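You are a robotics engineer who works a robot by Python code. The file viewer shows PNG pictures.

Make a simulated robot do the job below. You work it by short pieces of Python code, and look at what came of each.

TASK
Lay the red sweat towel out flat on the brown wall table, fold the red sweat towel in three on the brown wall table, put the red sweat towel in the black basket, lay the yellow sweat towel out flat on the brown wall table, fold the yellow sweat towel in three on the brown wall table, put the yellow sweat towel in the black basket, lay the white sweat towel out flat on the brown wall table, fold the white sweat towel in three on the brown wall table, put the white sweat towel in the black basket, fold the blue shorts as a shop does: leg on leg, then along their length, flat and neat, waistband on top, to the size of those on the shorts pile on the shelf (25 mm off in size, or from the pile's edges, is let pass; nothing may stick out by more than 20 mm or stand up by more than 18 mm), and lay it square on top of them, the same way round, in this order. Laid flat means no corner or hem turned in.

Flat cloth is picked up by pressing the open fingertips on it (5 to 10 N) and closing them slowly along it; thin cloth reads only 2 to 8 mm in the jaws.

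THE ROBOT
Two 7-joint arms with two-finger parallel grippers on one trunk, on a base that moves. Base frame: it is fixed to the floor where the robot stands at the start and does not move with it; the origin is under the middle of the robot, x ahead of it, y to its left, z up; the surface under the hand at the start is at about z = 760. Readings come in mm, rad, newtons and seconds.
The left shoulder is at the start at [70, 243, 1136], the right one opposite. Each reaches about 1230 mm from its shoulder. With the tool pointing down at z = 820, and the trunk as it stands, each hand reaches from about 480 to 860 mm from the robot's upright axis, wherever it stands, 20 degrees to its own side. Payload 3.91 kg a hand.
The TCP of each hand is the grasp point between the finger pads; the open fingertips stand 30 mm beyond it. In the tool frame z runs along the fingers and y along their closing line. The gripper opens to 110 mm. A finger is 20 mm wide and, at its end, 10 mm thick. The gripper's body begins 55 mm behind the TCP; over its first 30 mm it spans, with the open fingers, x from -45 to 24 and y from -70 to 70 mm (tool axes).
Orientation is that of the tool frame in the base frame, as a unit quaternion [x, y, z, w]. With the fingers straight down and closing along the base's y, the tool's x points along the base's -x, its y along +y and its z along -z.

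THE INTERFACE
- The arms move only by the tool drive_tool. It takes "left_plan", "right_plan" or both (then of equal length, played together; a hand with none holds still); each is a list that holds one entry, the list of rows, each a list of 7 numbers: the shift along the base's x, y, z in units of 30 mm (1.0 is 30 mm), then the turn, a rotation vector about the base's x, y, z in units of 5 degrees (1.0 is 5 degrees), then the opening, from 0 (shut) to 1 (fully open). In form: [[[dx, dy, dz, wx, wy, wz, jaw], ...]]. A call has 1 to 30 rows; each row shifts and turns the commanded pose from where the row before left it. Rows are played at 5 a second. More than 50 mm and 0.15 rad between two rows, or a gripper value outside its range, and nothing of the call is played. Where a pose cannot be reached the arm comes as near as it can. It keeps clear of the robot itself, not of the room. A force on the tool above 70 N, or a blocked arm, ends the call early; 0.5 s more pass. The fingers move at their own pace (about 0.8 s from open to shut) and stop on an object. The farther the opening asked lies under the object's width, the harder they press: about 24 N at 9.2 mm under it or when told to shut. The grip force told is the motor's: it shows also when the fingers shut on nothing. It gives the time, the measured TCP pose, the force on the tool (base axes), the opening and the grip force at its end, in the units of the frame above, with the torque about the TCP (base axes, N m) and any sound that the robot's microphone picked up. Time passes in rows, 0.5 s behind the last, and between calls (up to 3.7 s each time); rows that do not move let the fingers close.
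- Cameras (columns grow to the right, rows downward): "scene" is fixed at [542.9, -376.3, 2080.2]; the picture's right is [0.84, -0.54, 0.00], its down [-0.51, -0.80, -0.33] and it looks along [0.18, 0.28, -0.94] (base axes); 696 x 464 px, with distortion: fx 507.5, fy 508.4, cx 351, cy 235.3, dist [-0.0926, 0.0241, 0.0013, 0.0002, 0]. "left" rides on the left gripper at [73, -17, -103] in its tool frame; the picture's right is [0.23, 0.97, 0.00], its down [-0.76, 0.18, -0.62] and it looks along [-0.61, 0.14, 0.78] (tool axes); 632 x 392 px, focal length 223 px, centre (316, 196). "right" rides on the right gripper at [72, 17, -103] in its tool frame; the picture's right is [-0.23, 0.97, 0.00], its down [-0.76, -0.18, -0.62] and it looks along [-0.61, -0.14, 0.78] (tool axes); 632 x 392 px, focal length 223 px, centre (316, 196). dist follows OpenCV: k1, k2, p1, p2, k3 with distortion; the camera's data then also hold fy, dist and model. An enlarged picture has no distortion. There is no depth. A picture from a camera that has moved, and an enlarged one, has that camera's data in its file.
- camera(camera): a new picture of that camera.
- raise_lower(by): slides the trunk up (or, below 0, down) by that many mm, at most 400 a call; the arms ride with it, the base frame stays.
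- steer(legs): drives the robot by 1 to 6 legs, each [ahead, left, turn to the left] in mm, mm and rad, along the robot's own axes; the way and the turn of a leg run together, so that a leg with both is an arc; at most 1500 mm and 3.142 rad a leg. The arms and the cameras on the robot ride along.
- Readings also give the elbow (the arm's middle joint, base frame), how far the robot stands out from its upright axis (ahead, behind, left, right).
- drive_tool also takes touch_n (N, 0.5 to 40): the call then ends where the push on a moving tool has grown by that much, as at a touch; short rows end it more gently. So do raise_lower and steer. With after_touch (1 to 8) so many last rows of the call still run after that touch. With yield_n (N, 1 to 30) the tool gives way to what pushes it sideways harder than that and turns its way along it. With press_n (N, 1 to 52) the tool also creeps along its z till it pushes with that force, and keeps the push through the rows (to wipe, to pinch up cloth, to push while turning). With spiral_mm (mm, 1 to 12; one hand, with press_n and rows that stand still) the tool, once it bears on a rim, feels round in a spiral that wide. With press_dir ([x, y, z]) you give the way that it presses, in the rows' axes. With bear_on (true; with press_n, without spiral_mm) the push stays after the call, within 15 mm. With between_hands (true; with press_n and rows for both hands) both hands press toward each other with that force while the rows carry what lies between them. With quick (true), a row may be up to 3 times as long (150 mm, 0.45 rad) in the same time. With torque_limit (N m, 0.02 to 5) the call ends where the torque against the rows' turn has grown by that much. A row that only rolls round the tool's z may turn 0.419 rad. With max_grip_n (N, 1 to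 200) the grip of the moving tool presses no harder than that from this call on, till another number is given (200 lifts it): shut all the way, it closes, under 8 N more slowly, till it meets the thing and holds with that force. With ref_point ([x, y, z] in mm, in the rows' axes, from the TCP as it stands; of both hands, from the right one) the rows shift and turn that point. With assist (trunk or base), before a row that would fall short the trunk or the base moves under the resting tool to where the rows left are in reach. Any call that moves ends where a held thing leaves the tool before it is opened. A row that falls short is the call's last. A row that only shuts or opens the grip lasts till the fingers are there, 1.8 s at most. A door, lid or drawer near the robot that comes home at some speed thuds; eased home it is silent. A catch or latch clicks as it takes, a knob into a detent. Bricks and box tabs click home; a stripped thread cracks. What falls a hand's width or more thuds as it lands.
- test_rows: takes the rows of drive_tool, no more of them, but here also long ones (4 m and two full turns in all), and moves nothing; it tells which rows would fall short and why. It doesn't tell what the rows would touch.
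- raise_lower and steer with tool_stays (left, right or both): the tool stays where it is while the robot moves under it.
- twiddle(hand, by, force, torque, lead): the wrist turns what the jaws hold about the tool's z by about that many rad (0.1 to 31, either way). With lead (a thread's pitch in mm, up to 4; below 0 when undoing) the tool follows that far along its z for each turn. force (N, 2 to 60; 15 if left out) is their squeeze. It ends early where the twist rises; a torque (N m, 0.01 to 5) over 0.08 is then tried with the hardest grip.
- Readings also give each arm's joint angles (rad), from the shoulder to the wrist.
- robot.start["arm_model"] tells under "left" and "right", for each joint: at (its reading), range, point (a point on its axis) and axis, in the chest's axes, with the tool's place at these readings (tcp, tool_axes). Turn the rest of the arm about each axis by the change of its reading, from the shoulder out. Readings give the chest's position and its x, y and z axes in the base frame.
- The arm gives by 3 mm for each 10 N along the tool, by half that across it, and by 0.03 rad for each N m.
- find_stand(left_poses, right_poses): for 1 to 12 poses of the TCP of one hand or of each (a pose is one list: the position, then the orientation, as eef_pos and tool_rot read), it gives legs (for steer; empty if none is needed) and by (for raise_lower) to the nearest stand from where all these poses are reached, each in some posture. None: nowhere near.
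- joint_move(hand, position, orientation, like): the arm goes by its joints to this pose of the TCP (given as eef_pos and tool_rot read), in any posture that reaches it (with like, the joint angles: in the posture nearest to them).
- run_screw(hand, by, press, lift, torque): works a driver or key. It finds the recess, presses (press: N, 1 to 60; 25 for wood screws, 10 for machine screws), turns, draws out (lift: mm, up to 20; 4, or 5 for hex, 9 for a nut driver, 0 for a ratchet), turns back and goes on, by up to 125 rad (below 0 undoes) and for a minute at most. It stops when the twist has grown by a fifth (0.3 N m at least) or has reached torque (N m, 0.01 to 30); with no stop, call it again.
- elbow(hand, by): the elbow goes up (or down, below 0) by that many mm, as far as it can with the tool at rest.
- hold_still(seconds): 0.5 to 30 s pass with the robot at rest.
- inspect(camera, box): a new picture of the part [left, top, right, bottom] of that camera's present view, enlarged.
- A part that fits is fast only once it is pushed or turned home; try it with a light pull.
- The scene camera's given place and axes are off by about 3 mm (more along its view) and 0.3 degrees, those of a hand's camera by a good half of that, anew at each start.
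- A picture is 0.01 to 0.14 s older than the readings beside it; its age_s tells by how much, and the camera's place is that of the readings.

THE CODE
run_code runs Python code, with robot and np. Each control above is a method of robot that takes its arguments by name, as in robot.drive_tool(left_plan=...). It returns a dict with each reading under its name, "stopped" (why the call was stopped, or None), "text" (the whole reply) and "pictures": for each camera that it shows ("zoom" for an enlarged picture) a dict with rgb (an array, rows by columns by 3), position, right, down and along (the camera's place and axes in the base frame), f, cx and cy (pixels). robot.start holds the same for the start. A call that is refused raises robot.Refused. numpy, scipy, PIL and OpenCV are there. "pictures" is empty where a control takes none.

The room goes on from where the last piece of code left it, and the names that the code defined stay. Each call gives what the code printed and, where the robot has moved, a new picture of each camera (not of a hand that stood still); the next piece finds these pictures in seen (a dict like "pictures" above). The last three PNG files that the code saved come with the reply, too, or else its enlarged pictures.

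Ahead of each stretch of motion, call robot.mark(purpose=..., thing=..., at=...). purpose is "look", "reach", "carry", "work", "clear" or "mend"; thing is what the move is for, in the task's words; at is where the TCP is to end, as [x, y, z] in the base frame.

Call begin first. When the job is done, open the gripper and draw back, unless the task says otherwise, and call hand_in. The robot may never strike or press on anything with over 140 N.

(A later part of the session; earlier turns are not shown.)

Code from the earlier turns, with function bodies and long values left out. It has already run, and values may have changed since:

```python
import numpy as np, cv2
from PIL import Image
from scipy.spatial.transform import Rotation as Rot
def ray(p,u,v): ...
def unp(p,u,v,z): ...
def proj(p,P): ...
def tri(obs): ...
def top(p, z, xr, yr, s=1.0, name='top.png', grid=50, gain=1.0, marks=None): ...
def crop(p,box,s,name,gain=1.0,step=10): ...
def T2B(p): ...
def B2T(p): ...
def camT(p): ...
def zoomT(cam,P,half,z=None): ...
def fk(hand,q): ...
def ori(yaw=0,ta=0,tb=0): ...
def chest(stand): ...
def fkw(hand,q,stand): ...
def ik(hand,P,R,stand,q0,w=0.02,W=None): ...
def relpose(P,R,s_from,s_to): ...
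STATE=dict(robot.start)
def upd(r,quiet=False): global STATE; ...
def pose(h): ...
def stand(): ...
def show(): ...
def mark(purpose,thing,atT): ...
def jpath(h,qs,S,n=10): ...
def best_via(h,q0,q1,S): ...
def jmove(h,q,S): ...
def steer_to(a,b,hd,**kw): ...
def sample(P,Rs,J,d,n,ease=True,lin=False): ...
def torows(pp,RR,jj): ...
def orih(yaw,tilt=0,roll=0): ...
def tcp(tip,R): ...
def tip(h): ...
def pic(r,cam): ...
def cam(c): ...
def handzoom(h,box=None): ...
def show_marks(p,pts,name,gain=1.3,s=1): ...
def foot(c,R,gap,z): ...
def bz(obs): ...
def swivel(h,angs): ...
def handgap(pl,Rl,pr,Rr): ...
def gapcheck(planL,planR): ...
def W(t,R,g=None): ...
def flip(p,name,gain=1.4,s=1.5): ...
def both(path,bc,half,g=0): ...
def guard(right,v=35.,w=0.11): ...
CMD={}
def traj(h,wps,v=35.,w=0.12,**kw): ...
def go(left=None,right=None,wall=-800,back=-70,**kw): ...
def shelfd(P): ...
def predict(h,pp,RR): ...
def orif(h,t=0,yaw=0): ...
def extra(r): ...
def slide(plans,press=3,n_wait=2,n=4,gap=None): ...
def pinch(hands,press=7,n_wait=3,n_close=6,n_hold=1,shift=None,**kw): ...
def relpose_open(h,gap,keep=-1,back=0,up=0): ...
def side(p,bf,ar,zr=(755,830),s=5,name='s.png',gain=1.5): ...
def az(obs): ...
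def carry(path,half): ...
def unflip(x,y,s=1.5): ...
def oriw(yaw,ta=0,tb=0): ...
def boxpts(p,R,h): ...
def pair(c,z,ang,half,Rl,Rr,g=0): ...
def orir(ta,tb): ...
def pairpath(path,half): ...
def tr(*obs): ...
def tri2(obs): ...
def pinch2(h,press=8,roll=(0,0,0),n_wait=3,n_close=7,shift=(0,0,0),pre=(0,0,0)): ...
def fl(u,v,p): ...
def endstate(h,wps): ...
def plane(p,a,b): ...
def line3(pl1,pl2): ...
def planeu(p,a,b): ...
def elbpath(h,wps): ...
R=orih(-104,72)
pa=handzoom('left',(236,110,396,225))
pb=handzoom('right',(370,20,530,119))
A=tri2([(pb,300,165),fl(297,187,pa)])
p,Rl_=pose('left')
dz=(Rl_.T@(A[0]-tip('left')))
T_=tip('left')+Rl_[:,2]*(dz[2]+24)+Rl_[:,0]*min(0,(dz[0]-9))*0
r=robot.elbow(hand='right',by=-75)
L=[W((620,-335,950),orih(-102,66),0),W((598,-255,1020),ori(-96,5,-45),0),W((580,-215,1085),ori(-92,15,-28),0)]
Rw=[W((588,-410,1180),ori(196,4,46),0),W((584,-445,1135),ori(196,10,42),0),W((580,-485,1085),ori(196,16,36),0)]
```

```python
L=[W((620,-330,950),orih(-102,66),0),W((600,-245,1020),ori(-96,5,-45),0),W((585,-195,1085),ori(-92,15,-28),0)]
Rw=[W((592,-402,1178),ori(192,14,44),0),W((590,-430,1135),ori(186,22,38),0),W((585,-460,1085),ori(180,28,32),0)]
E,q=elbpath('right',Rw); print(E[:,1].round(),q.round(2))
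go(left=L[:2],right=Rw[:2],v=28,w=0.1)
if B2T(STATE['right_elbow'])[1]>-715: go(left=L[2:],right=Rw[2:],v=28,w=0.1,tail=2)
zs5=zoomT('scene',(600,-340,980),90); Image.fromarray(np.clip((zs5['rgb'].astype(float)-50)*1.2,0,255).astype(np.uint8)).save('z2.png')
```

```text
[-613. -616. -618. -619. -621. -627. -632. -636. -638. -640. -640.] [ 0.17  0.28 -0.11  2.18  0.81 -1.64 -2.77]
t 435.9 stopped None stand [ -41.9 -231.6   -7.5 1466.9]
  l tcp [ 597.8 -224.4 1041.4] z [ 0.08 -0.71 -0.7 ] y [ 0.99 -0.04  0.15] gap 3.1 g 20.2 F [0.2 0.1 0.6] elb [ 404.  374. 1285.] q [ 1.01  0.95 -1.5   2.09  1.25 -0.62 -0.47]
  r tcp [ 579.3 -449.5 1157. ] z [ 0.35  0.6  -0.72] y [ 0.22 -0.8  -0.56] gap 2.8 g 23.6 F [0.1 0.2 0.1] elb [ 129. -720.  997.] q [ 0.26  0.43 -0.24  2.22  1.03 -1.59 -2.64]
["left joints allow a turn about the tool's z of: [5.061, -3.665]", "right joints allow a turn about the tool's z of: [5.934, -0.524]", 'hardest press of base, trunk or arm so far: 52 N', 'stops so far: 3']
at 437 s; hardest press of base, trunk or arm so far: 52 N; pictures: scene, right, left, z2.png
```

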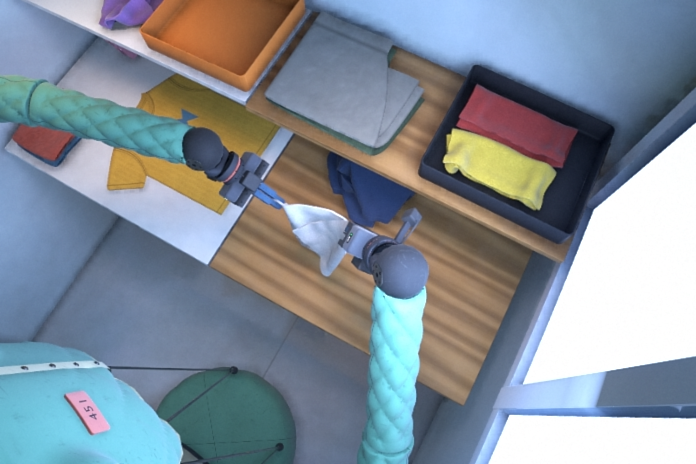

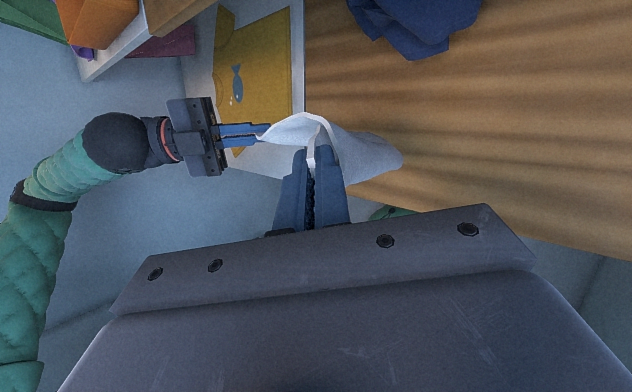

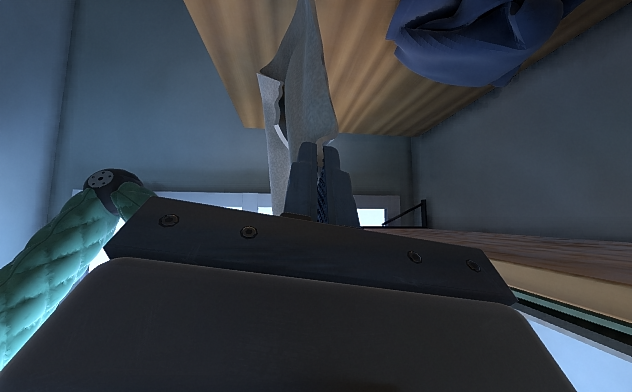

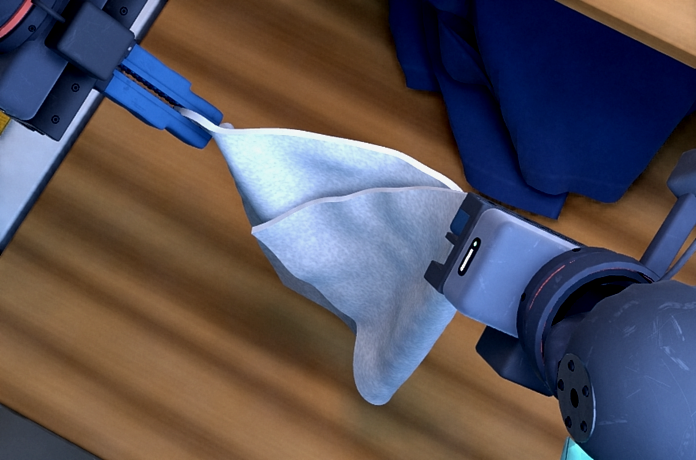

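```python
L=[W((600,-235,1120),ori(-92,14,-36),0),W((605,-240,1215),ori(-90,16,-36),0)]
Rw=[W((592,-430,1075),ori(165,20,40),0),W((598,-385,975),ori(135,14,48),0)]
E,q=elbpath('right',Rw); print(E[:,1].round(),E[-1].round(),q.round(2))
R2=Rw+[W((590,-440,935),orih(80,58),44)]
E,q=elbpath('right',R2); print(E[:,1].round(),E[-1].round(),q.round(2))
go(left=L,right=Rw,dry=True,v=25,w=0.1); gapcheck(L,Rw)
print([round(np.linalg.norm((l[0]+30*l[1][:,2])-(r[0]+30*r[1][:,2]))) for l,r in zip(L,Rw)])
```

```text
[-717. -706. -697. -687. -676. -665. -653. -639. -624. -609. -592.] [  91. -592.  944.] [ 0.13  0.19 -0.15  1.9   1.02 -1.58 -2.09]
[-717. -696. -676. -648. -616. -591. -575. -561. -549. -541. -537.] [  77. -537.  933.] [ 0.09  0.08  0.08  1.77  1.11 -1.74 -1.33]
right arm reaches b -759 elbow a [142. 131. 121. 113. 107. 101.  96.  91.]
left q min [ 1.01  0.96 -1.5   2.06  1.09 -0.96 -0.52] max [ 1.22  0.99 -1.37  2.28  1.31 -0.62 -0.12] err [0. 0.] elbow end [ 426.  387. 1363.] arm-shelf gap 128 lowest body z 1043
right q min [ 0.13  0.19 -0.24  1.9   1.02 -1.6  -2.63] max [ 0.3   0.42 -0.15  2.15  1.04 -1.58 -2.09] err [0. 0.] elbow end [  91. -592.  944.] arm-shelf gap 140 lowest body z 979
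rows 13
every row is in reach
hand gaps [229, 220, 214, 210, 205, 203, 205, 209, 215, 222, 230, 239, 249, 259, 269]
[200, 280]
at 437 s; hardest press of base, trunk or arm so far: 52 N; pictures: scene
```

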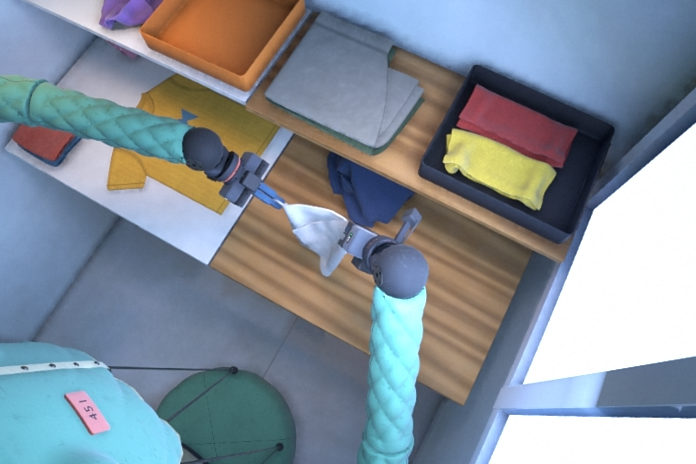

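```python
mark('mend','white sweat towel',(586,-470,960))
L=[W((602,-238,1130),ori(-92,14,-36),0),W((605,-240,1215),ori(-90,16,-36),0)]
Rw=[W((592,-425,1085),ori(178,22,39),0),W((595,-410,1030),ori(170,20,42),0)]
go(left=L,right=Rw,v=32,w=0.1,quiet=True)
R2=[W((594,-418,1030),ori(166,20,42),42),W((590,-455,1005),ori(130,15,48),44),W((585,-455,945),orih(80,56),44)]
go(right=R2,v=14,w=0.12,tail=5)
zs5=zoomT('scene',(610,-300,1000),70); Image.fromarray(np.clip((zs5['rgb'].astype(float)-50)*1.2,0,255).astype(np.uint8)).save('z2.png')
pb=handzoom('right',(190,40,450,225)); Image.fromarray(np.clip(pb['rgb'][::-1,::-1]*1.3,0,255).astype(np.uint8)).save('z1.png')
```

```text
["left joints allow a turn about the tool's z of: [3.665, -3.665]", "right joints allow a turn about the tool's z of: [1.92, -0.698]", 'hardest press of base, trunk or arm so far: 52 N', 'stops so far: 3']
t 444.6 stopped None stand [ -41.9 -231.6   -7.5 1466.1]
  l tcp [ 597.5 -222.9 1238.5] z [ 0.26 -0.58 -0.77] y [0.96 0.09 0.26] gap 2.8 g 18.8 F [0.  0.4 0.1] elb [ 432.  379. 1363.] q [ 1.24  0.97 -1.36  2.32  1.14 -0.99 -0.06]
  r tcp [ 580.2 -483.2  956. ] z [ 0.11  0.82 -0.56] y [-0.99  0.15  0.02] gap 43.1 g 0.0 F [ 0.3 -0.1  0.4] elb [  63. -582.  937.] q [ 0.08  0.17  0.02  1.83  1.17 -1.72 -1.25]
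["right joints allow a turn about the tool's z of: [2.094, -1.745]", 'hardest press of base, trunk or arm so far: 52 N', 'stops so far: 3']
at 447 s; hardest press of base, trunk or arm so far: 52 N; pictures: scene, right, left, z2.png, z1.png
```

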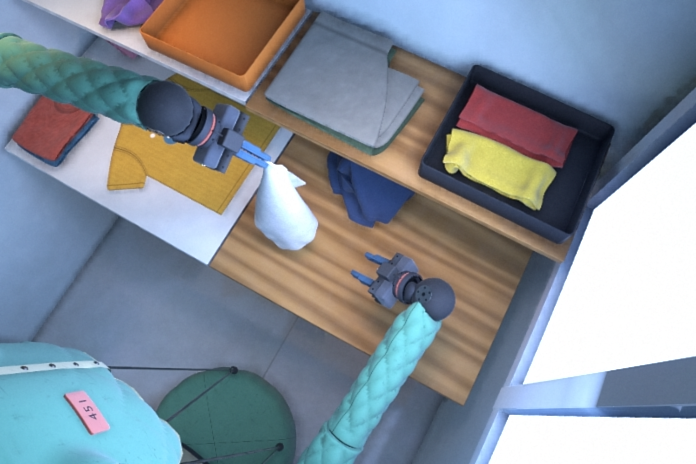

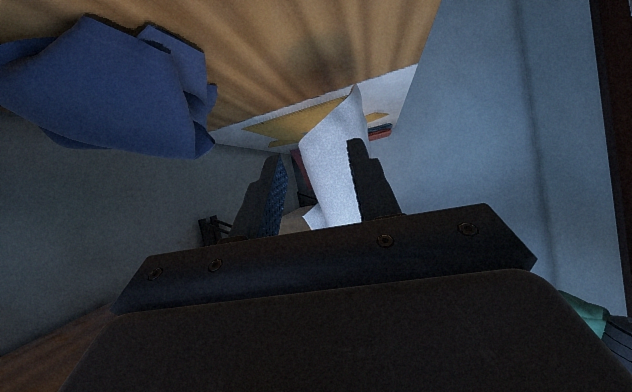

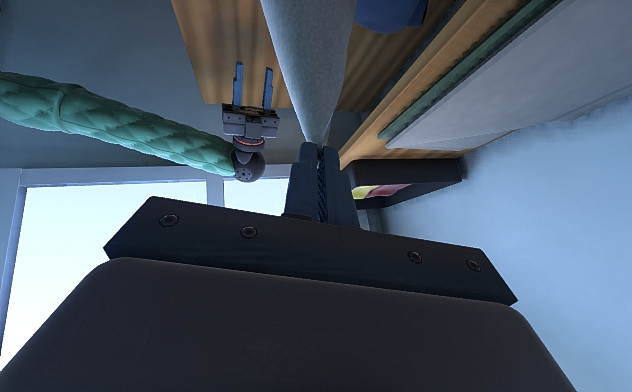

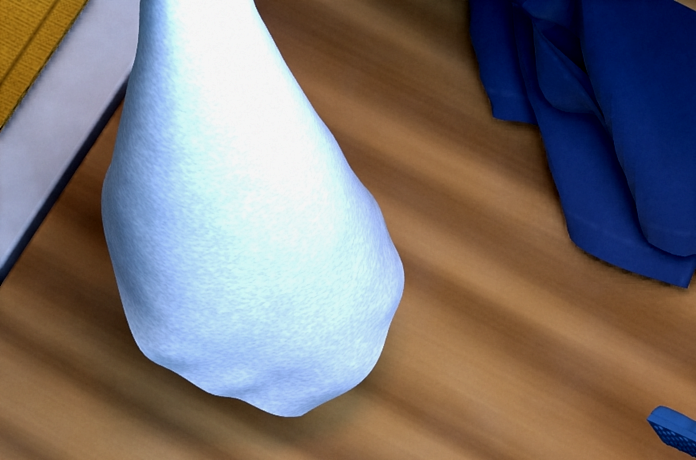

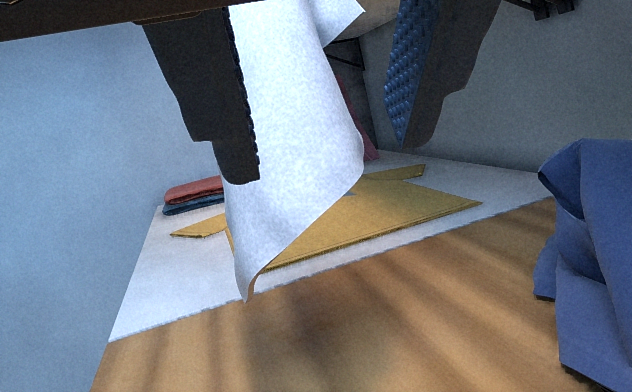

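```python
pb=handzoom('right',(250,110,390,240)); Image.fromarray(np.clip(pb['rgb'][::-1,::-1]*1.4,0,255).astype(np.uint8)).save('z1.png')
zs5=zoomT('scene',(630,-270,1030),65); Image.fromarray(np.clip((zs5['rgb'].astype(float)-70)*1.3,0,255).astype(np.uint8)).save('z2.png')
pa=handzoom('left',(216,0,456,149)); Image.fromarray(np.clip(pa['rgb'][::-1,::-1]*1.6,0,255).astype(np.uint8)).save('z3.png')
ps=cam('scene'); pr=cam('right')
P=tri2([(ps,305,183),(pr,302,216)]); print(P,np.linalg.norm(P[0]-tip('left')),tip('left').round())
```

```text
(array([ 681.6, -258.9, 1007.1]), [0.2, 0.2]) 222.57570742129073 [ 605. -240. 1215.]
at 451 s; hardest press of base, trunk or arm so far: 52 N; pictures: z1.png, z2.png, z3.png
```

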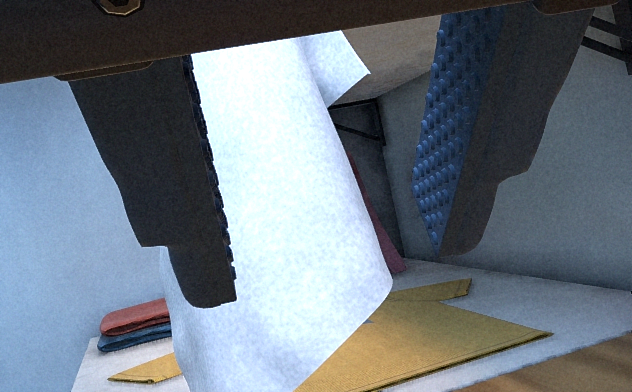

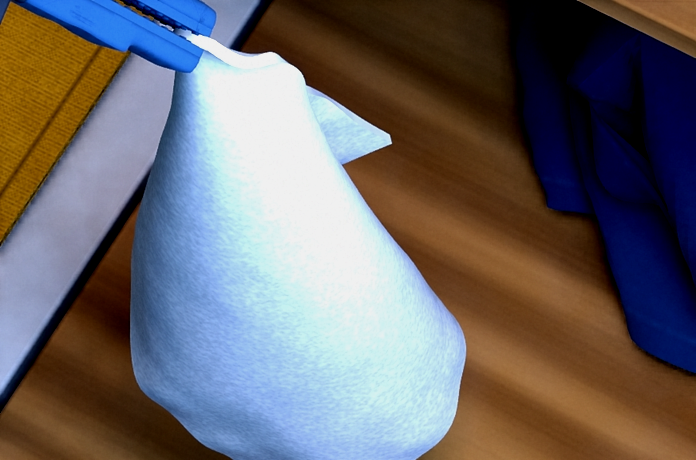

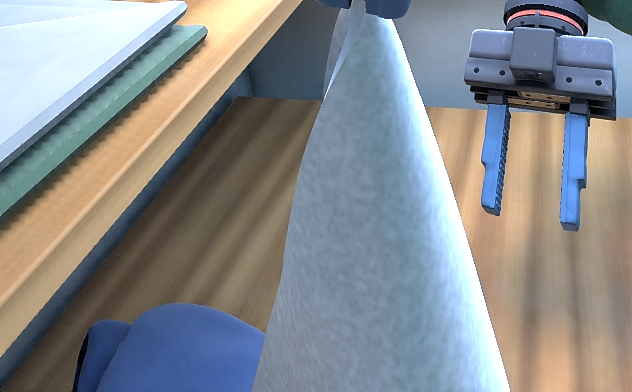

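```python
def rz(a): return Rot.from_euler('z',a,degrees=True).as_matrix()
R0=ori(-90,16,-36)
L=[W((598,-265,1215),rz(-48)@ori(-90,15,-32),0),W((590,-285,1215),rz(-96)@ori(-90,14,-28),0)]
go(left=L,dry=True,v=25,w=0.1)
E,q=elbpath('left',L); print(E.round()[[0,5,10]],q.round(2))
```

```text
left q min [ 1.23  0.62 -1.38  1.82  1.22 -1.6  -1.91] max [ 1.33  0.99 -1.35  2.27  1.93 -0.94 -0.17] err [0. 0.] elbow end [ 544.  224. 1363.] arm-shelf gap 243 lowest body z 1243
rows 19
every row is in reach
[[ 433.  381. 1365.]
 [ 478.  328. 1356.]
 [ 543.  223. 1358.]] [ 1.32  0.62 -1.37  1.82  1.93 -1.61 -1.91]
at 451 s; hardest press of base, trunk or arm so far: 52 N; pictures: scene
```

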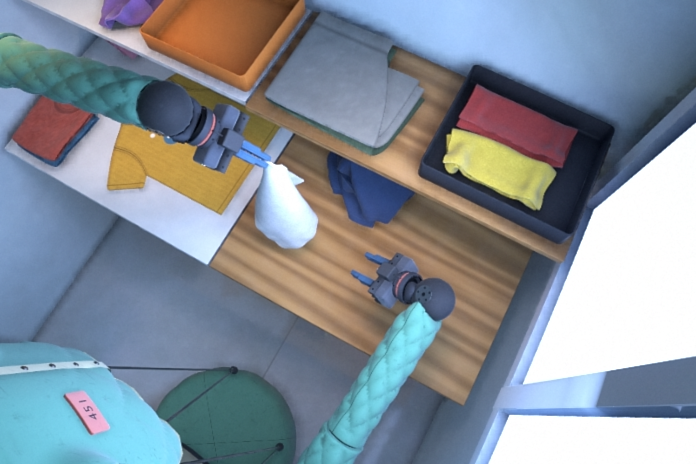

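```python
mark('work','white sweat towel',(605,-278,1241))
go(left=L,v=25,w=0.1,tail=6)
pb=handzoom('right',(215,70,415,235)); Image.fromarray(np.clip(pb['rgb'][::-1,::-1]*1.25,0,255).astype(np.uint8)).save('z1.png')
zs5=zoomT('scene',(590,-290,1000),60); Image.fromarray(np.clip((zs5['rgb'].astype(float)-70)*1.3,0,255).astype(np.uint8)).save('z2.png')
```

```text
t 456.5 stopped None stand [ -41.9 -231.6   -7.5 1465.4]
  l tcp [ 605.4 -279.5 1240.7] z [-0.48 -0.19 -0.85] y [-0.04 -0.97  0.24] gap 2.5 g 19.5 F [ 1.4 -0.6 -0.1] elb [ 537.  238. 1372.] q [ 1.35  0.66 -1.39  1.91  1.94 -1.56 -1.86]
  r tcp [ 580.2 -483.7  955.9] z [ 0.11  0.82 -0.56] y [-0.99  0.15  0.02] gap 43.1 g 0.0 F [ 0.2 -0.1  0.3] elb [  63. -582.  937.] q [ 0.08  0.17  0.02  1.84  1.17 -1.72 -1.25]
["left joints allow a turn about the tool's z of: [1.047, -5.585]", 'hardest press of base, trunk or arm so far: 52 N', 'stops so far: 3']
at 457 s; hardest press of base, trunk or arm so far: 52 N; pictures: scene, left, z1.png, z2.png
```

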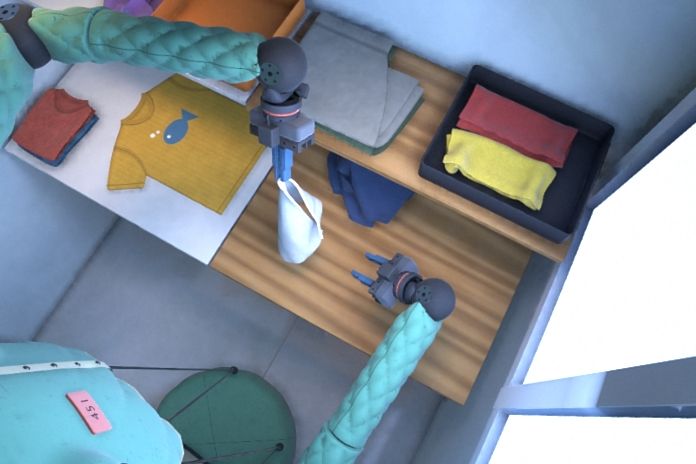

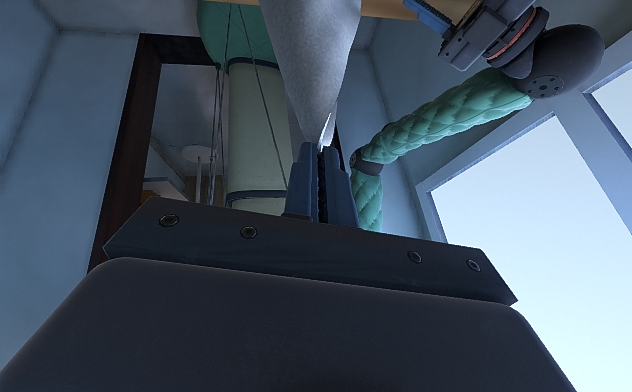

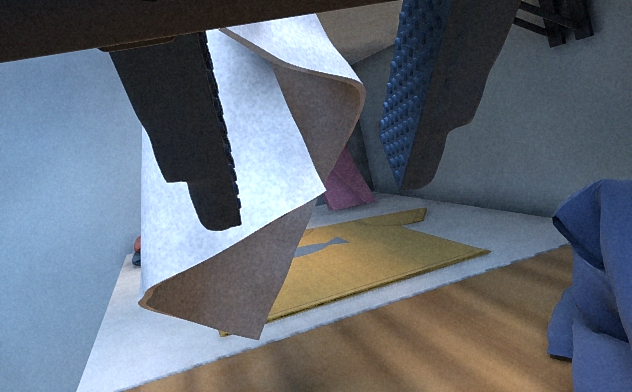

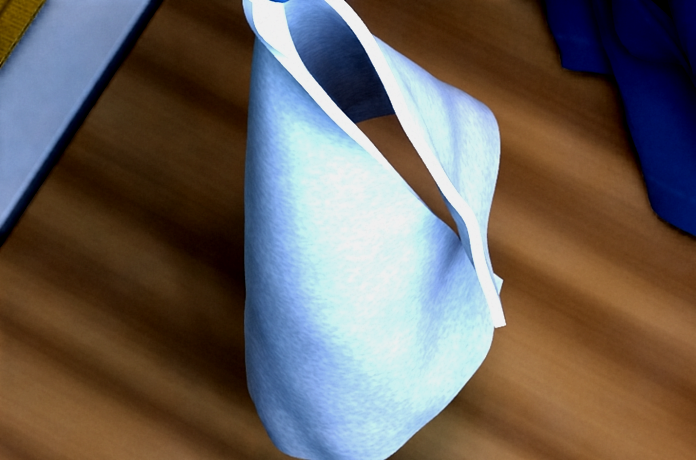

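```python
pb=handzoom('right',(250,100,380,220)); Image.fromarray(np.clip(pb['rgb'][::-1,::-1]*1.15,0,255).astype(np.uint8)).save('z1.png')
zs6=zoomT('scene',(610,-335,960),25); Image.fromarray(np.clip((zs6['rgb'].astype(float)-70)*1.3,0,255).astype(np.uint8)).save('z2.png')
pr=cam('right'); 
R1=pose('left')[1]
for ang,ta,tb in ((-55,None,None),(-70,None,None),(-70,-15,12),(-85,-12,14),(-85,-20,20)):
    Rn=rz(ang)@R1 if ta is None else ori(-186+ang,ta,tb)
    print(ang,ta,tb); go(left=[W((570,-285,1215),Rn,0)],dry=True,w=0.1)
```

```text
-55 None None
left q min [ 1.34  0.44 -1.48  1.77  1.86 -1.96 -2.65] max [ 1.39  0.62 -1.4   1.81  1.95 -1.61 -1.95] err [0. 0.] elbow end [ 581.  131. 1382.] arm-shelf gap 244 lowest body z 1262
rows 12
every row is in reach
-70 None None
left q min [ 1.34  0.41 -1.54  1.77  1.81 -2.   -2.87] max [ 1.44  0.62 -1.4   1.81  1.95 -1.61 -1.95] err [0. 0.] elbow end [ 588.  112. 1401.] arm-shelf gap 244 lowest body z 1262
rows 15
every row is in reach
-70 -15 12
left q min [ 1.34  0.48 -1.47  1.81  1.71 -1.86 -2.88] max [ 1.41  0.62 -1.4   1.9   1.94 -1.6  -1.95] err [0. 0.] elbow end [ 576.  152. 1392.] arm-shelf gap 245 lowest body z 1262
rows 15
every row is in reach
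-85 -12 14
left q min [ 1.29  0.44 -1.46  1.81  1.62 -2.   -2.99] max [ 1.4   0.62 -1.32  1.94  1.94 -1.6  -1.95] err [17.  5.] elbow end [ 572.  134. 1343.] arm-shelf gap 216 lowest body z 1262
rows 17
left hand would fall short: row 16 (row 16: joint 6, 7 at its end (1 is at the shoulder); short by 0.0 mm and 0.087 rad; another posture of the arm reaches the last pose; with assist the robot looks for a place from which the rows are in reach)
-85 -20 20
left q min [ 1.34  0.42 -1.45  1.77  1.78 -2.   -2.99] max [ 1.38  0.62 -1.4   1.86  1.95 -1.6  -1.95] err [19.  5.] elbow end [ 581.  121. 1371.] arm-shelf gap 236 lowest body z 1259
rows 17
left hand would fall short: row 16 (row 16: joint 6, 7 at its end (1 is at the shoulder); short by 1.0 mm and 0.087 rad; another posture of the arm reaches the last pose; with assist the robot looks for a place from which the rows are in reach)
at 457 s; hardest press of base, trunk or arm so far: 52 N; pictures: scene, z1.png, z2.png
```

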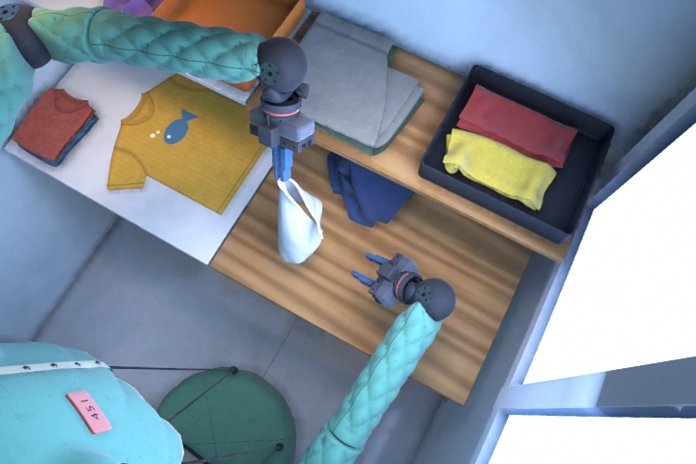

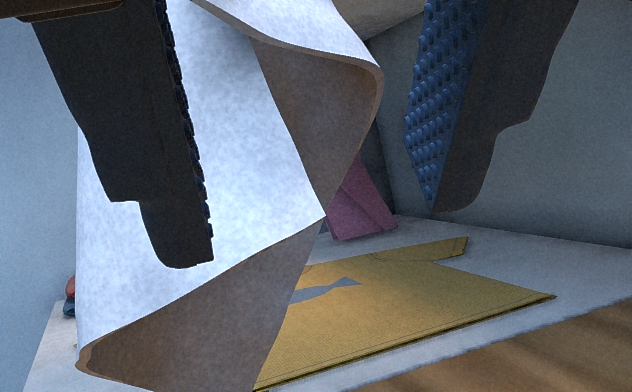

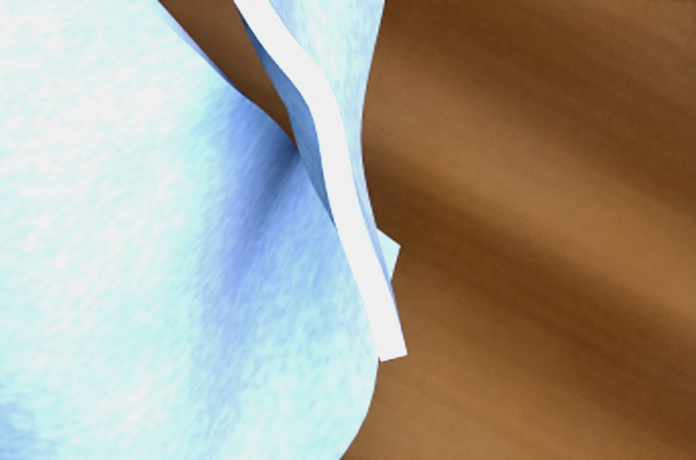

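```python
c0=tri2([(zs6,400,246),fl(325,217,pb)]); print('c',c0,np.linalg.norm(c0[0]-tip('left')),tip('left').round())
dl=np.cross(planeu(zs6,(400,246),(378,230))[1],plane(pb,(325,217),(296,160))[1]); dl/=np.linalg.norm(dl); dl*=np.sign(dl[2]); print('long hem',dl.round(2))
ds=np.cross(planeu(zs6,(400,246),(378,340))[1],plane(pb,(325,217),(230,272))[1]); ds/=np.linalg.norm(ds); ds*=-np.sign(ds[2]); print('short hem',ds.round(2))
n=np.cross(dl,ds); n/=np.linalg.norm(n); print('normal',n.round(2),'dot',dl@ds,'heading',np.degrees(np.arctan2(n[0],-n[1])))
```

```text
c (array([ 622.5, -333.4,  919.5]), [1.8, 1.8]) 301.13512822181076 [ 591. -285. 1215.]
long hem [-0.19  0.27  0.94]
short hem [-0.94 -0.26 -0.2 ]
normal [ 0.19 -0.93  0.31] dot -0.08142461019448428 heading 11.649841885753942
at 457 s; hardest press of base, trunk or arm so far: 52 N; pictures: none, as the robot has not moved
```

```python
L=[W((585,-295,1215),ori(-254,-18,19),0)]
Rw=[W((575,-425,935),orih(100,66),44)]
go(left=L,right=Rw,dry=True,w=0.1)
mark('reach','white sweat towel',(580,-452,947))
go(left=L,right=Rw,w=0.1,tail=6)
pb=handzoom('right',(230,80,410,225)); Image.fromarray(np.clip(pb['rgb'][::-1,::-1]*1.15,0,255).astype(np.uint8)).save('z1.png')
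zs6=zoomT('scene',(560,-335,950),40); Image.fromarray(np.clip((zs6['rgb'].astype(float)-70)*1.3,0,255).astype(np.uint8)).save('z2.png')
```

```text
right arm reaches b -700 elbow a [ 80.  87.  95. 102. 110. 118.]
left q min [ 1.34  0.41 -1.5   1.77  1.75 -1.96 -2.86] max [ 1.42  0.62 -1.4   1.81  1.94 -1.61 -1.95] err [0. 0.] elbow end [ 586.  116. 1395.] arm-shelf gap 245 lowest body z 1262
right q min [ 0.1   0.17 -0.04  1.61  1.19 -1.89 -1.48] max [ 0.18  0.18  0.02  1.77  1.37 -1.73 -1.29] err [0. 0.] elbow end [ 118. -585.  947.] arm-shelf gap 94 lowest body z 893
rows 14
every row is in reach
t 461.8 stopped None stand [ -41.9 -231.6   -7.5 1465.7]
  l tcp [ 594.6 -305.1 1241.4] z [-0.3   0.32 -0.9 ] y [-0.93 -0.31  0.2 ] gap 2.5 g 18.6 F [ 0.9 -0.6  0.3] elb [ 584.  136. 1464.] q [ 1.57  0.46 -1.66  1.88  1.85 -1.82 -2.85]
  r tcp [ 579.7 -451.3  946.5] z [-0.16  0.9  -0.41] y [-0.99 -0.17  0.  ] gap 43.1 g 0.2 F [-0.  -0.2  0.4] elb [  99. -646.  959.] q [ 0.17  0.29 -0.18  1.68  1.49 -1.74 -1.42]
["left joints allow a turn about the tool's z of: [0.0, -6.283]", "right joints allow a turn about the tool's z of: [4.363, -1.571]", 'hardest press of base, trunk or arm so far: 52 N', 'stops so far: 3']
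at 464 s; hardest press of base, trunk or arm so far: 52 N; pictures: scene, right, left, z1.png, z2.png
```

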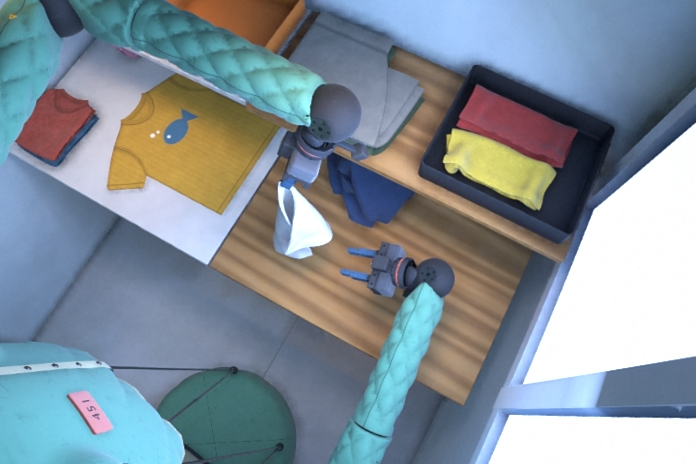

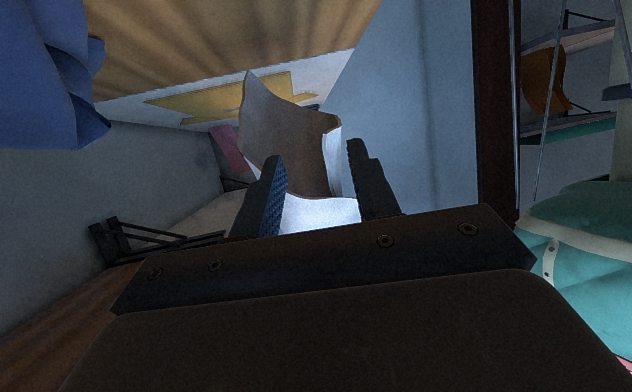

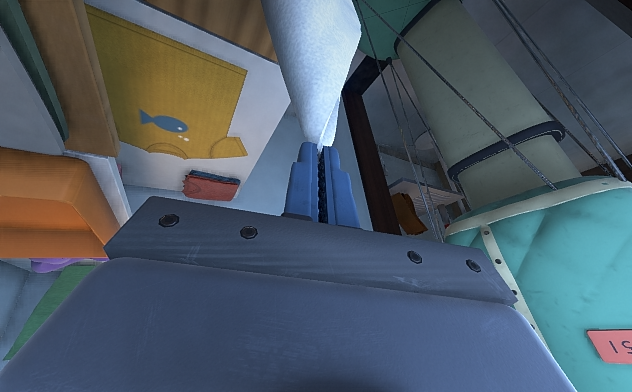

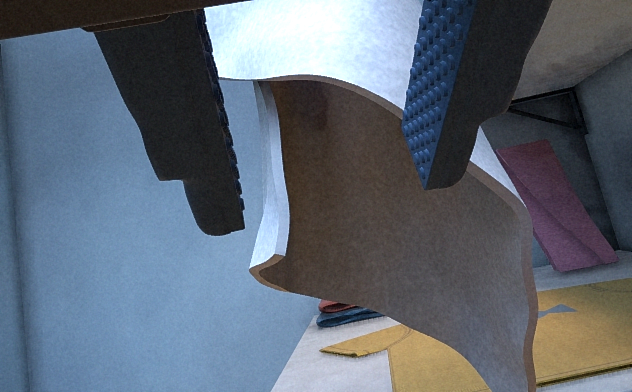

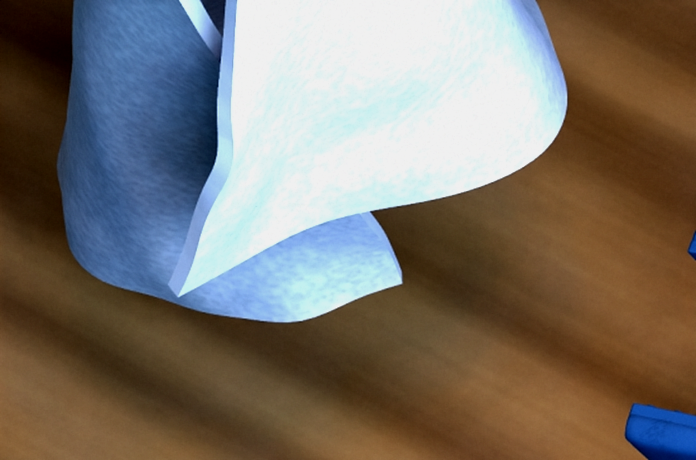

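```python
c0=tri2([(zs6,401,280),fl(280,254,pb)]); print('c',c0,np.linalg.norm(c0[0]-tip('left')))
dl=np.cross(planeu(zs6,(401,280),(368,213))[1],plane(pb,(280,254),(279,170))[1]); dl/=np.linalg.norm(dl); dl*=np.sign(dl[2]); print('long hem',dl.round(2))
ds=np.cross(planeu(zs6,(401,283),(320,315))[1],plane(pb,(280,254),(254,271))[1]); ds/=np.linalg.norm(ds); ds*=np.sign(ds[1]); print('short hem',ds.round(2),dl@ds)
print('K2 flap lower edge',[(o+d/np.linalg.norm(d)*s).round().tolist() for o,d in [ray(*fl(262,80,pb))] for s in (190,210,230,250)])
print([unp(zs6,365,212,z_).round().tolist() for z_ in (1000,980,960)])
```

```text
c (array([ 554.9, -346.6,  919.2]), [7.3, 7.3]) 301.18764434879927
long hem [0.13 0.29 0.95]
short hem [-0.71  0.66 -0.24] -0.12151716100487753
K2 flap lower edge [[560.0, -394.0, 971.0], [557.0, -375.0, 976.0], [555.0, -356.0, 981.0], [552.0, -337.0, 986.0]]
[[555.0, -345.0, 1000.0], [560.0, -340.0, 980.0], [565.0, -336.0, 960.0]]
at 464 s; hardest press of base, trunk or arm so far: 52 N; pictures: none, as the robot has not moved
```

```python
pb=handzoom('right',(280,105,380,185)); Image.fromarray(np.clip(pb['rgb'][::-1,::-1]*1.15,0,255).astype(np.uint8)).save('z1.png')
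zs6=zoomT('scene',(555,-335,930),25); Image.fromarray(np.clip((zs6['rgb'].astype(float)-70)*1.3,0,255).astype(np.uint8)).save('z2.png')
```

```text
at 465 s; hardest press of base, trunk or arm so far: 52 N; pictures: z1.png, z2.png
```

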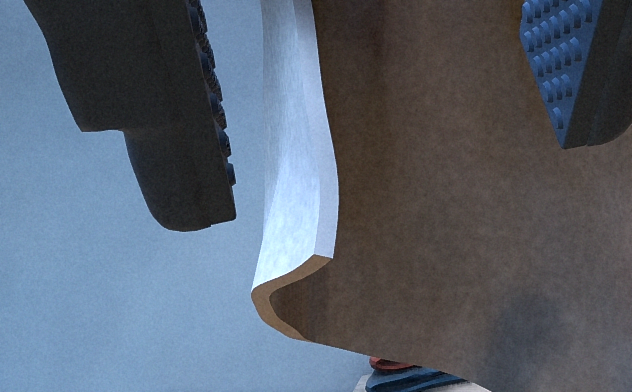

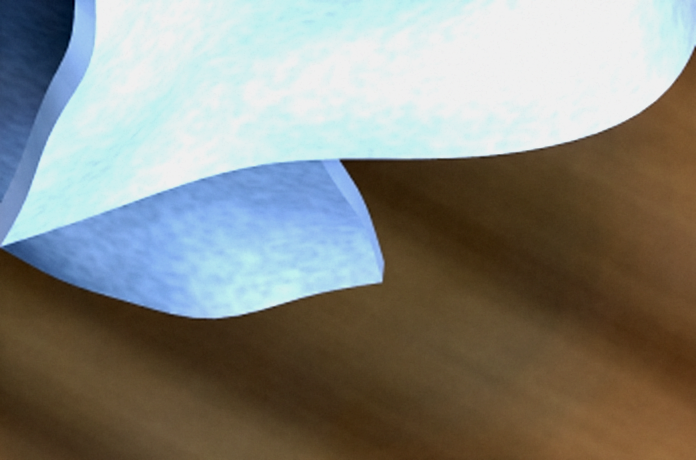

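```python
c0=tri2([(zs6,383,272),fl(324,256,pb)]); print('c',c0,np.linalg.norm(c0[0]-tip('left')))
dl=np.cross(planeu(zs6,(383,272),(332,160))[1],plane(pb,(324,256),(320,100))[1]); dl/=np.linalg.norm(dl); dl*=np.sign(dl[2]); print('long hem',dl.round(2))
ds=np.cross(planeu(zs6,(382,282),(220,318))[1],plane(pb,(315,254),(254,289))[1]); ds/=np.linalg.norm(ds); ds*=np.sign(ds[1]); print('short hem',ds.round(2),dl@ds)
T_=c0[0]+24*ds+11*dl; print(T_.round(1))
R=orih(106,70)
Rw=[W(T_-R[:,2]*45,R,42),W(T_,R,40)]
E,q=elbpath('right',Rw); print(E[:,1].round(),q.round(2))
if max(c0[1])<4:
    mark('reach','white sweat towel',tcp(T_,R))
    go(right=Rw,v=16,w=0.08,tail=1)
    pb=handzoom('right',(240,105,400,205)); Image.fromarray(np.clip(pb['rgb'][::-1,::-1]*1.15,0,255).astype(np.uint8)).save('z1.png')
    zs6=zoomT('scene',(555,-335,930),25); Image.fromarray(np.clip((zs6['rgb'].astype(float)-70)*1.3,0,255).astype(np.uint8)).save('z2.png')
```

```text
c (array([ 553.8, -339.3,  918.3]), [2.0, 2.0]) 301.0372672542821
long hem [0.13 0.26 0.96]
short hem [-0.62  0.77 -0.17] -0.04118430522199062
[ 540.5 -318.   924.8]
[-644. -643. -638. -632. -627. -621. -616. -611. -605. -600. -595.] [ 0.16  0.2  -0.28  1.63  1.48 -1.74 -1.46]
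t 467.3 stopped None stand [ -41.9 -231.6   -7.5 1466. ]
  l tcp [ 594.7 -304.4 1241.9] z [-0.3   0.32 -0.9 ] y [-0.93 -0.31  0.2 ] gap 2.5 g 19.3 F [ 1.1 -0.7  0.1] elb [ 584.  136. 1465.] q [ 1.57  0.46 -1.66  1.88  1.85 -1.82 -2.85]
  r tcp [ 548.5 -343.5  935.2] z [-0.26  0.9  -0.34] y [-0.96 -0.27 -0.  ] gap 40.0 g 0.1 F [0.1 0.  0.6] elb [  96. -622.  951.] q [ 0.16  0.26 -0.35  1.7   1.52 -1.66 -1.42]
["right joints allow a turn about the tool's z of: [4.363, -1.571]", 'hardest press of base, trunk or arm so far: 52 N', 'stops so far: 3']
at 469 s; hardest press of base, trunk or arm so far: 52 N; pictures: scene, right, z1.png, z2.png
```

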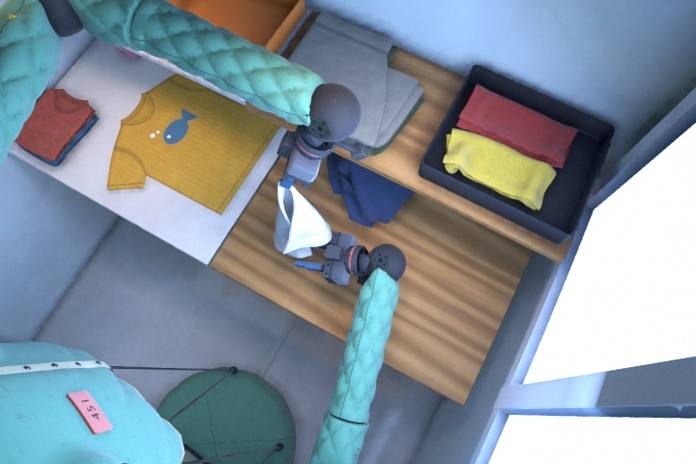

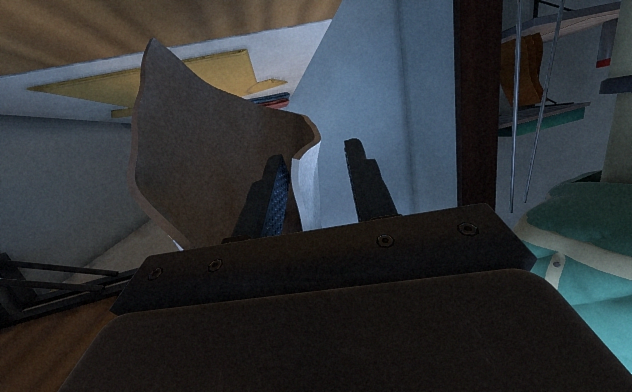

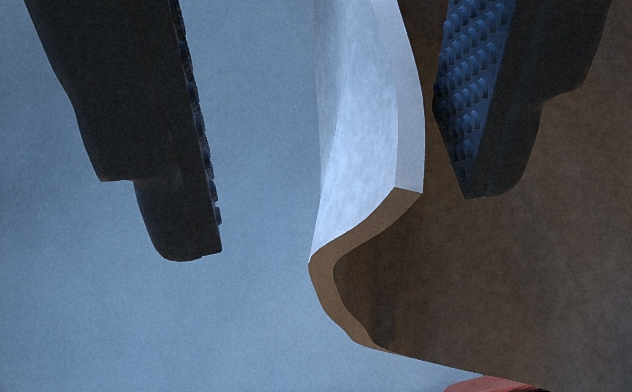

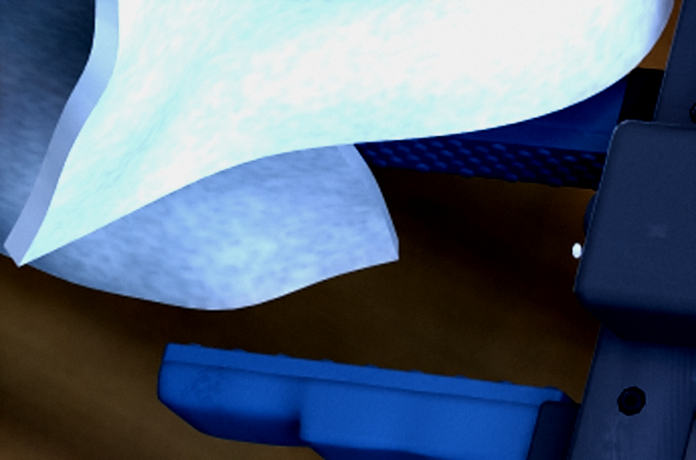

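```python
go(right=[W(T_+np.array([1,-2,0]),R,0)],n=4,ease=False,tail=2)
L=[W((580,-282,1185),ori(-205,-8,0),0),W((565,-266,1125),ori(-145,10,-12),0),W((545,-262,1070),ori(-92,24,-10),0)]
Rw=[W((545,-365,945),orih(100,60),0),W((548,-455,995),ori(92,14,36),0),W((545,-545,1070),ori(82,28,8),0)]
go(left=L,right=Rw,dry=True,v=28,w=0.12); gapcheck(L,Rw)
E,q=elbpath('right',Rw); print(E[:,1].round(),q.round(2))
print([round(np.linalg.norm((l[0]+30*l[1][:,2])-(r[0]+30*r[1][:,2]))) for l,r in zip(L,Rw)])
```

```text
t 477.1 stopped None stand [ -41.9 -231.6   -7.5 1466. ]
  l tcp [ 594.6 -304.4 1242. ] z [-0.3   0.32 -0.9 ] y [-0.93 -0.31  0.2 ] gap 2.5 g 18.9 F [ 1.1 -0.7  0.2] elb [ 584.  136. 1465.] q [ 1.57  0.46 -1.66  1.88  1.85 -1.82 -2.85]
  r tcp [ 550.1 -345.5  934.4] z [-0.26  0.91 -0.34] y [-0.96 -0.27  0.  ] gap 3.4 g 8.2 F [ 0.1 -0.   0.6] elb [  98. -622.  952.] q [ 0.16  0.26 -0.34  1.7   1.53 -1.66 -1.42]
["right joints allow a turn about the tool's z of: [4.363, -1.571]", 'hardest press of base, trunk or arm so far: 52 N', 'stops so far: 3']
right arm reaches b -841 elbow a [102.  94.  83.  73.  63.  53.  47.  45.  44.  45.  48.]
left q min [ 1.14  0.42 -1.66  1.8   0.69 -1.81 -2.85] max [ 1.56  0.77 -1.58  2.31  1.84 -1.29  0.12] err [0. 0.] elbow end [ 485.  289. 1291.] arm-shelf gap 246 lowest body z 1117
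right q min [ 0.1   0.26 -0.34  1.63  0.62 -1.67 -1.46] max [ 0.18  0.6  -0.24  2.3   1.53 -1.52 -0.94] err [0. 0.] elbow end [  48. -788. 1022.] arm-shelf gap 113 lowest body z 874
rows 27
every row is in reach
hand gaps [231, 234, 229, 218, 210, 201, 195, 186, 173, 164, 161, 163, 165, 161, 160]
[-619. -649. -671. -690. -706. -720. -734. -748. -760. -773. -785.] [ 0.12  0.59 -0.23  2.3   0.62 -1.64 -0.95]
[256, 230, 283]
at 477 s; hardest press of base, trunk or arm so far: 52 N; pictures: scene, right
```

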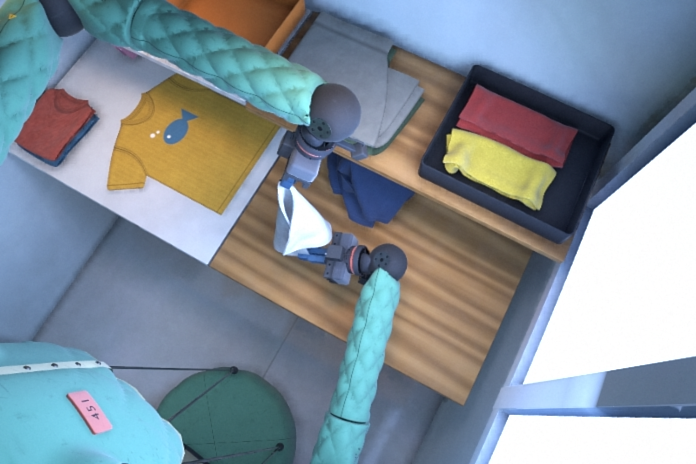

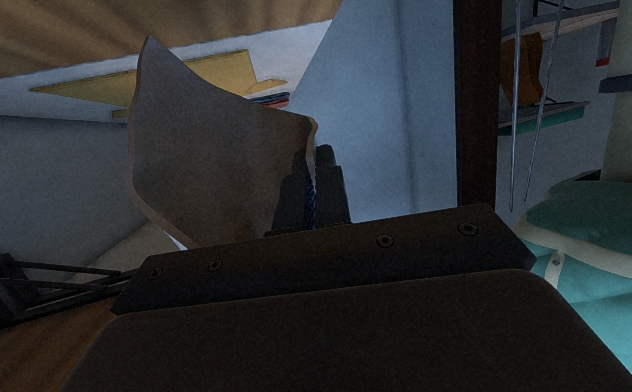

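```python
mark('work','white sweat towel',(535,-403,1095))
print(swivel('right',[0,10,20,30]))
r=robot.elbow(hand='right',by=-24); upd(r,True); CMD['right']=None; show(); extra(r)
Rw=[W((545,-365,945),ori(92,8,58),0),W((548,-450,995),ori(76,20,32),0),W((545,-540,1065),ori(58,30,4),0)]
L=[W((580,-282,1185),ori(-205,-8,0),0),W((565,-262,1125),ori(-145,10,-12),0),W((545,-257,1065),ori(-92,24,-10),0)]
go(left=L,right=Rw,dry=True,v=28,w=0.12)
E,q=elbpath('right',Rw); print(E[:,1].round(),q.round(2))
```

```text
[(0, array([ 100., -619.,  951.])), (10, array([  93., -557.,  937.])), (20, array([  92., -494.,  932.])), (30, array([  97., -431.,  935.]))]
t 477.9 stopped None stand [ -41.9 -231.6   -7.5 1466.6]
  l tcp [ 594.7 -303.4 1242. ] z [-0.3   0.32 -0.9 ] y [-0.93 -0.31  0.2 ] gap 2.5 g 19.0 F [ 1.4 -0.7 -0.2] elb [ 584.  136. 1465.] q [ 1.57  0.46 -1.66  1.88  1.85 -1.82 -2.85]
  r tcp [ 549.8 -344.6  935.1] z [-0.26  0.9  -0.34] y [-0.96 -0.27  0.  ] gap 3.4 g 8.1 F [ 0.2 -0.   0.4] elb [  91. -576.  941.] q [ 0.13  0.16 -0.25  1.7   1.44 -1.77 -1.43]
right arm reaches b -724 elbow a [86. 66. 48. 32. 27. 24. 23. 25. 24. 24. 26. 30. 36.]
left q min [ 1.13  0.42 -1.66  1.8   0.68 -1.81 -2.85] max [ 1.56  0.78 -1.58  2.31  1.84 -1.28  0.12] err [0. 0.] elbow end [ 481.  294. 1290.] arm-shelf gap 249 lowest body z 1112
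right q min [ 0.01  0.17 -0.24  1.64  0.39 -1.76 -1.46] max [ 0.15  0.36 -0.12  2.32  1.44 -1.54 -0.75] err [0. 0.] elbow end [  36. -672.  960.] arm-shelf gap 118 lowest body z 874
rows 27
every row is in reach
[-573. -586. -591. -596. -608. -621. -634. -643. -651. -658. -667.] [ 0.05  0.35 -0.12  2.32  0.38 -1.75 -0.76]
at 479 s; hardest press of base, trunk or arm so far: 52 N; pictures: scene
```

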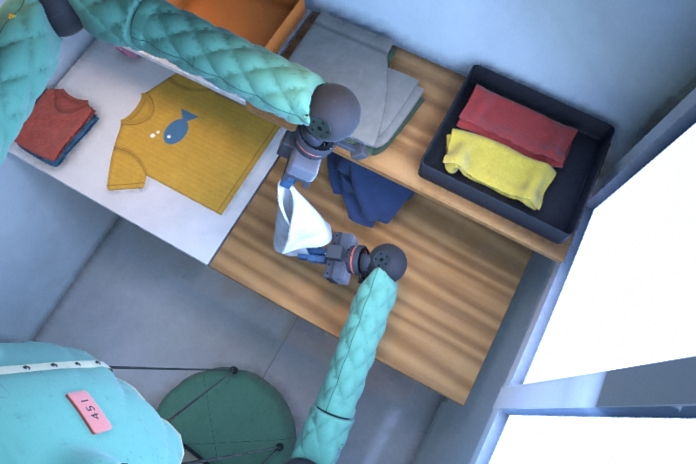

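```python
r=robot.drive_tool(right_plan=[[[0,0,0,0,0,0,0.0]]]); upd(r,True); show(); extra(r)
```

```text
t 479.5 stopped None stand [ -41.9 -231.6   -7.5 1466.6]
  l tcp [ 594.7 -304.1 1242. ] z [-0.3   0.32 -0.9 ] y [-0.93 -0.31  0.2 ] gap 2.5 g 19.0 F [ 1.  -0.7 -0.2] elb [ 584.  136. 1465.] q [ 1.57  0.46 -1.66  1.88  1.85 -1.82 -2.85]
  r tcp [ 549.8 -345.2  935.2] z [-0.26  0.91 -0.34] y [-0.96 -0.27  0.  ] gap 3.4 g 8.4 F [ 0.4 -0.2  0.5] elb [  91. -577.  941.] q [ 0.13  0.17 -0.25  1.7   1.44 -1.76 -1.43]
at 480 s; hardest press of base, trunk or arm so far: 52 N; pictures: scene
```

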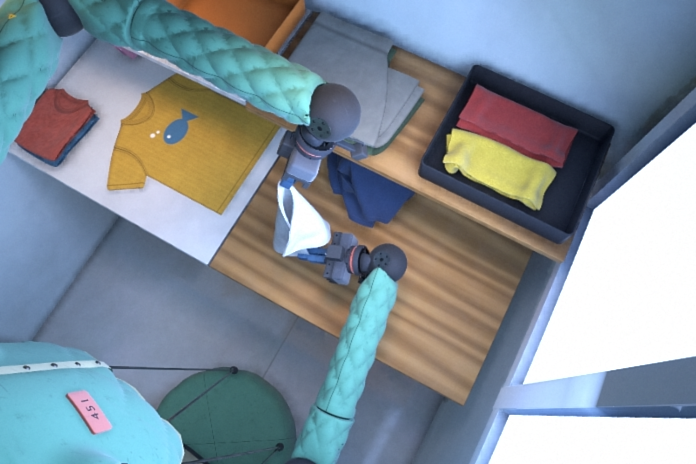

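```python
go(left=L[:2],right=Rw[:2],v=28,w=0.125)
if B2T(STATE['right_elbow'])[1]>-690 and STATE['right_finger_gap']>1: go(left=L[2:],right=Rw[2:],v=28,w=0.125,tail=2)
zs5=zoomT('scene',(560,-400,960),95); Image.fromarray(np.clip((zs5['rgb'].astype(float)-50)*1.2,0,255).astype(np.uint8)).save('z2.png')
```

```text
t 484.6 stopped None stand [ -41.9 -231.6   -7.5 1466.4]
  l tcp [ 559.7 -255.9 1154.2] z [ 0.17 -0.21 -0.96] y [ 0.55 -0.79  0.27] gap 2.5 g 18.4 F [0.5 0.2 0.9] elb [ 514.  284. 1397.] q [ 1.41  0.75 -1.67  2.26  1.13 -1.29 -0.83]
  r tcp [ 538.4 -466.5 1018.3] z [ 0.32  0.52 -0.79] y [-0.94  0.29 -0.19] gap 3.4 g 7.9 F [ 0.3 -0.1  0.2] elb [  24. -677.  961.] q [ 0.03  0.37 -0.2   2.17  0.84 -1.55 -0.94]
["left joints allow a turn about the tool's z of: [2.269, -4.363]", "right joints allow a turn about the tool's z of: [1.745, -2.443]", 'hardest press of base, trunk or arm so far: 52 N', 'stops so far: 3']
t 487.9 stopped None stand [ -41.9 -231.6   -7.5 1466.1]
  l tcp [ 533.3 -253.1 1091.6] z [ 0.41 -0.17 -0.9 ] y [0.91 0.01 0.42] gap 2.5 g 18.7 F [-0.3 -0.3  1.2] elb [ 490.  278. 1294.] q [ 1.16  0.73 -1.62  2.33  0.66 -1.46  0.17]
  r tcp [ 529.4 -542.6 1090.7] z [ 0.5   0.06 -0.86] y [-0.75  0.54 -0.39] gap 3.4 g 8.5 F [0.1 0.4 0.1] elb [  38. -705.  973.] q [ 0.07  0.42 -0.2   2.35  0.4  -1.73 -0.65]
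["left joints allow a turn about the tool's z of: [3.84, -4.189]", "right joints allow a turn about the tool's z of: [1.396, -3.142]", 'hardest press of base, trunk or arm so far: 52 N', 'stops so far: 3']
at 489 s; hardest press of base, trunk or arm so far: 52 N; pictures: scene, right, left, z2.png
```

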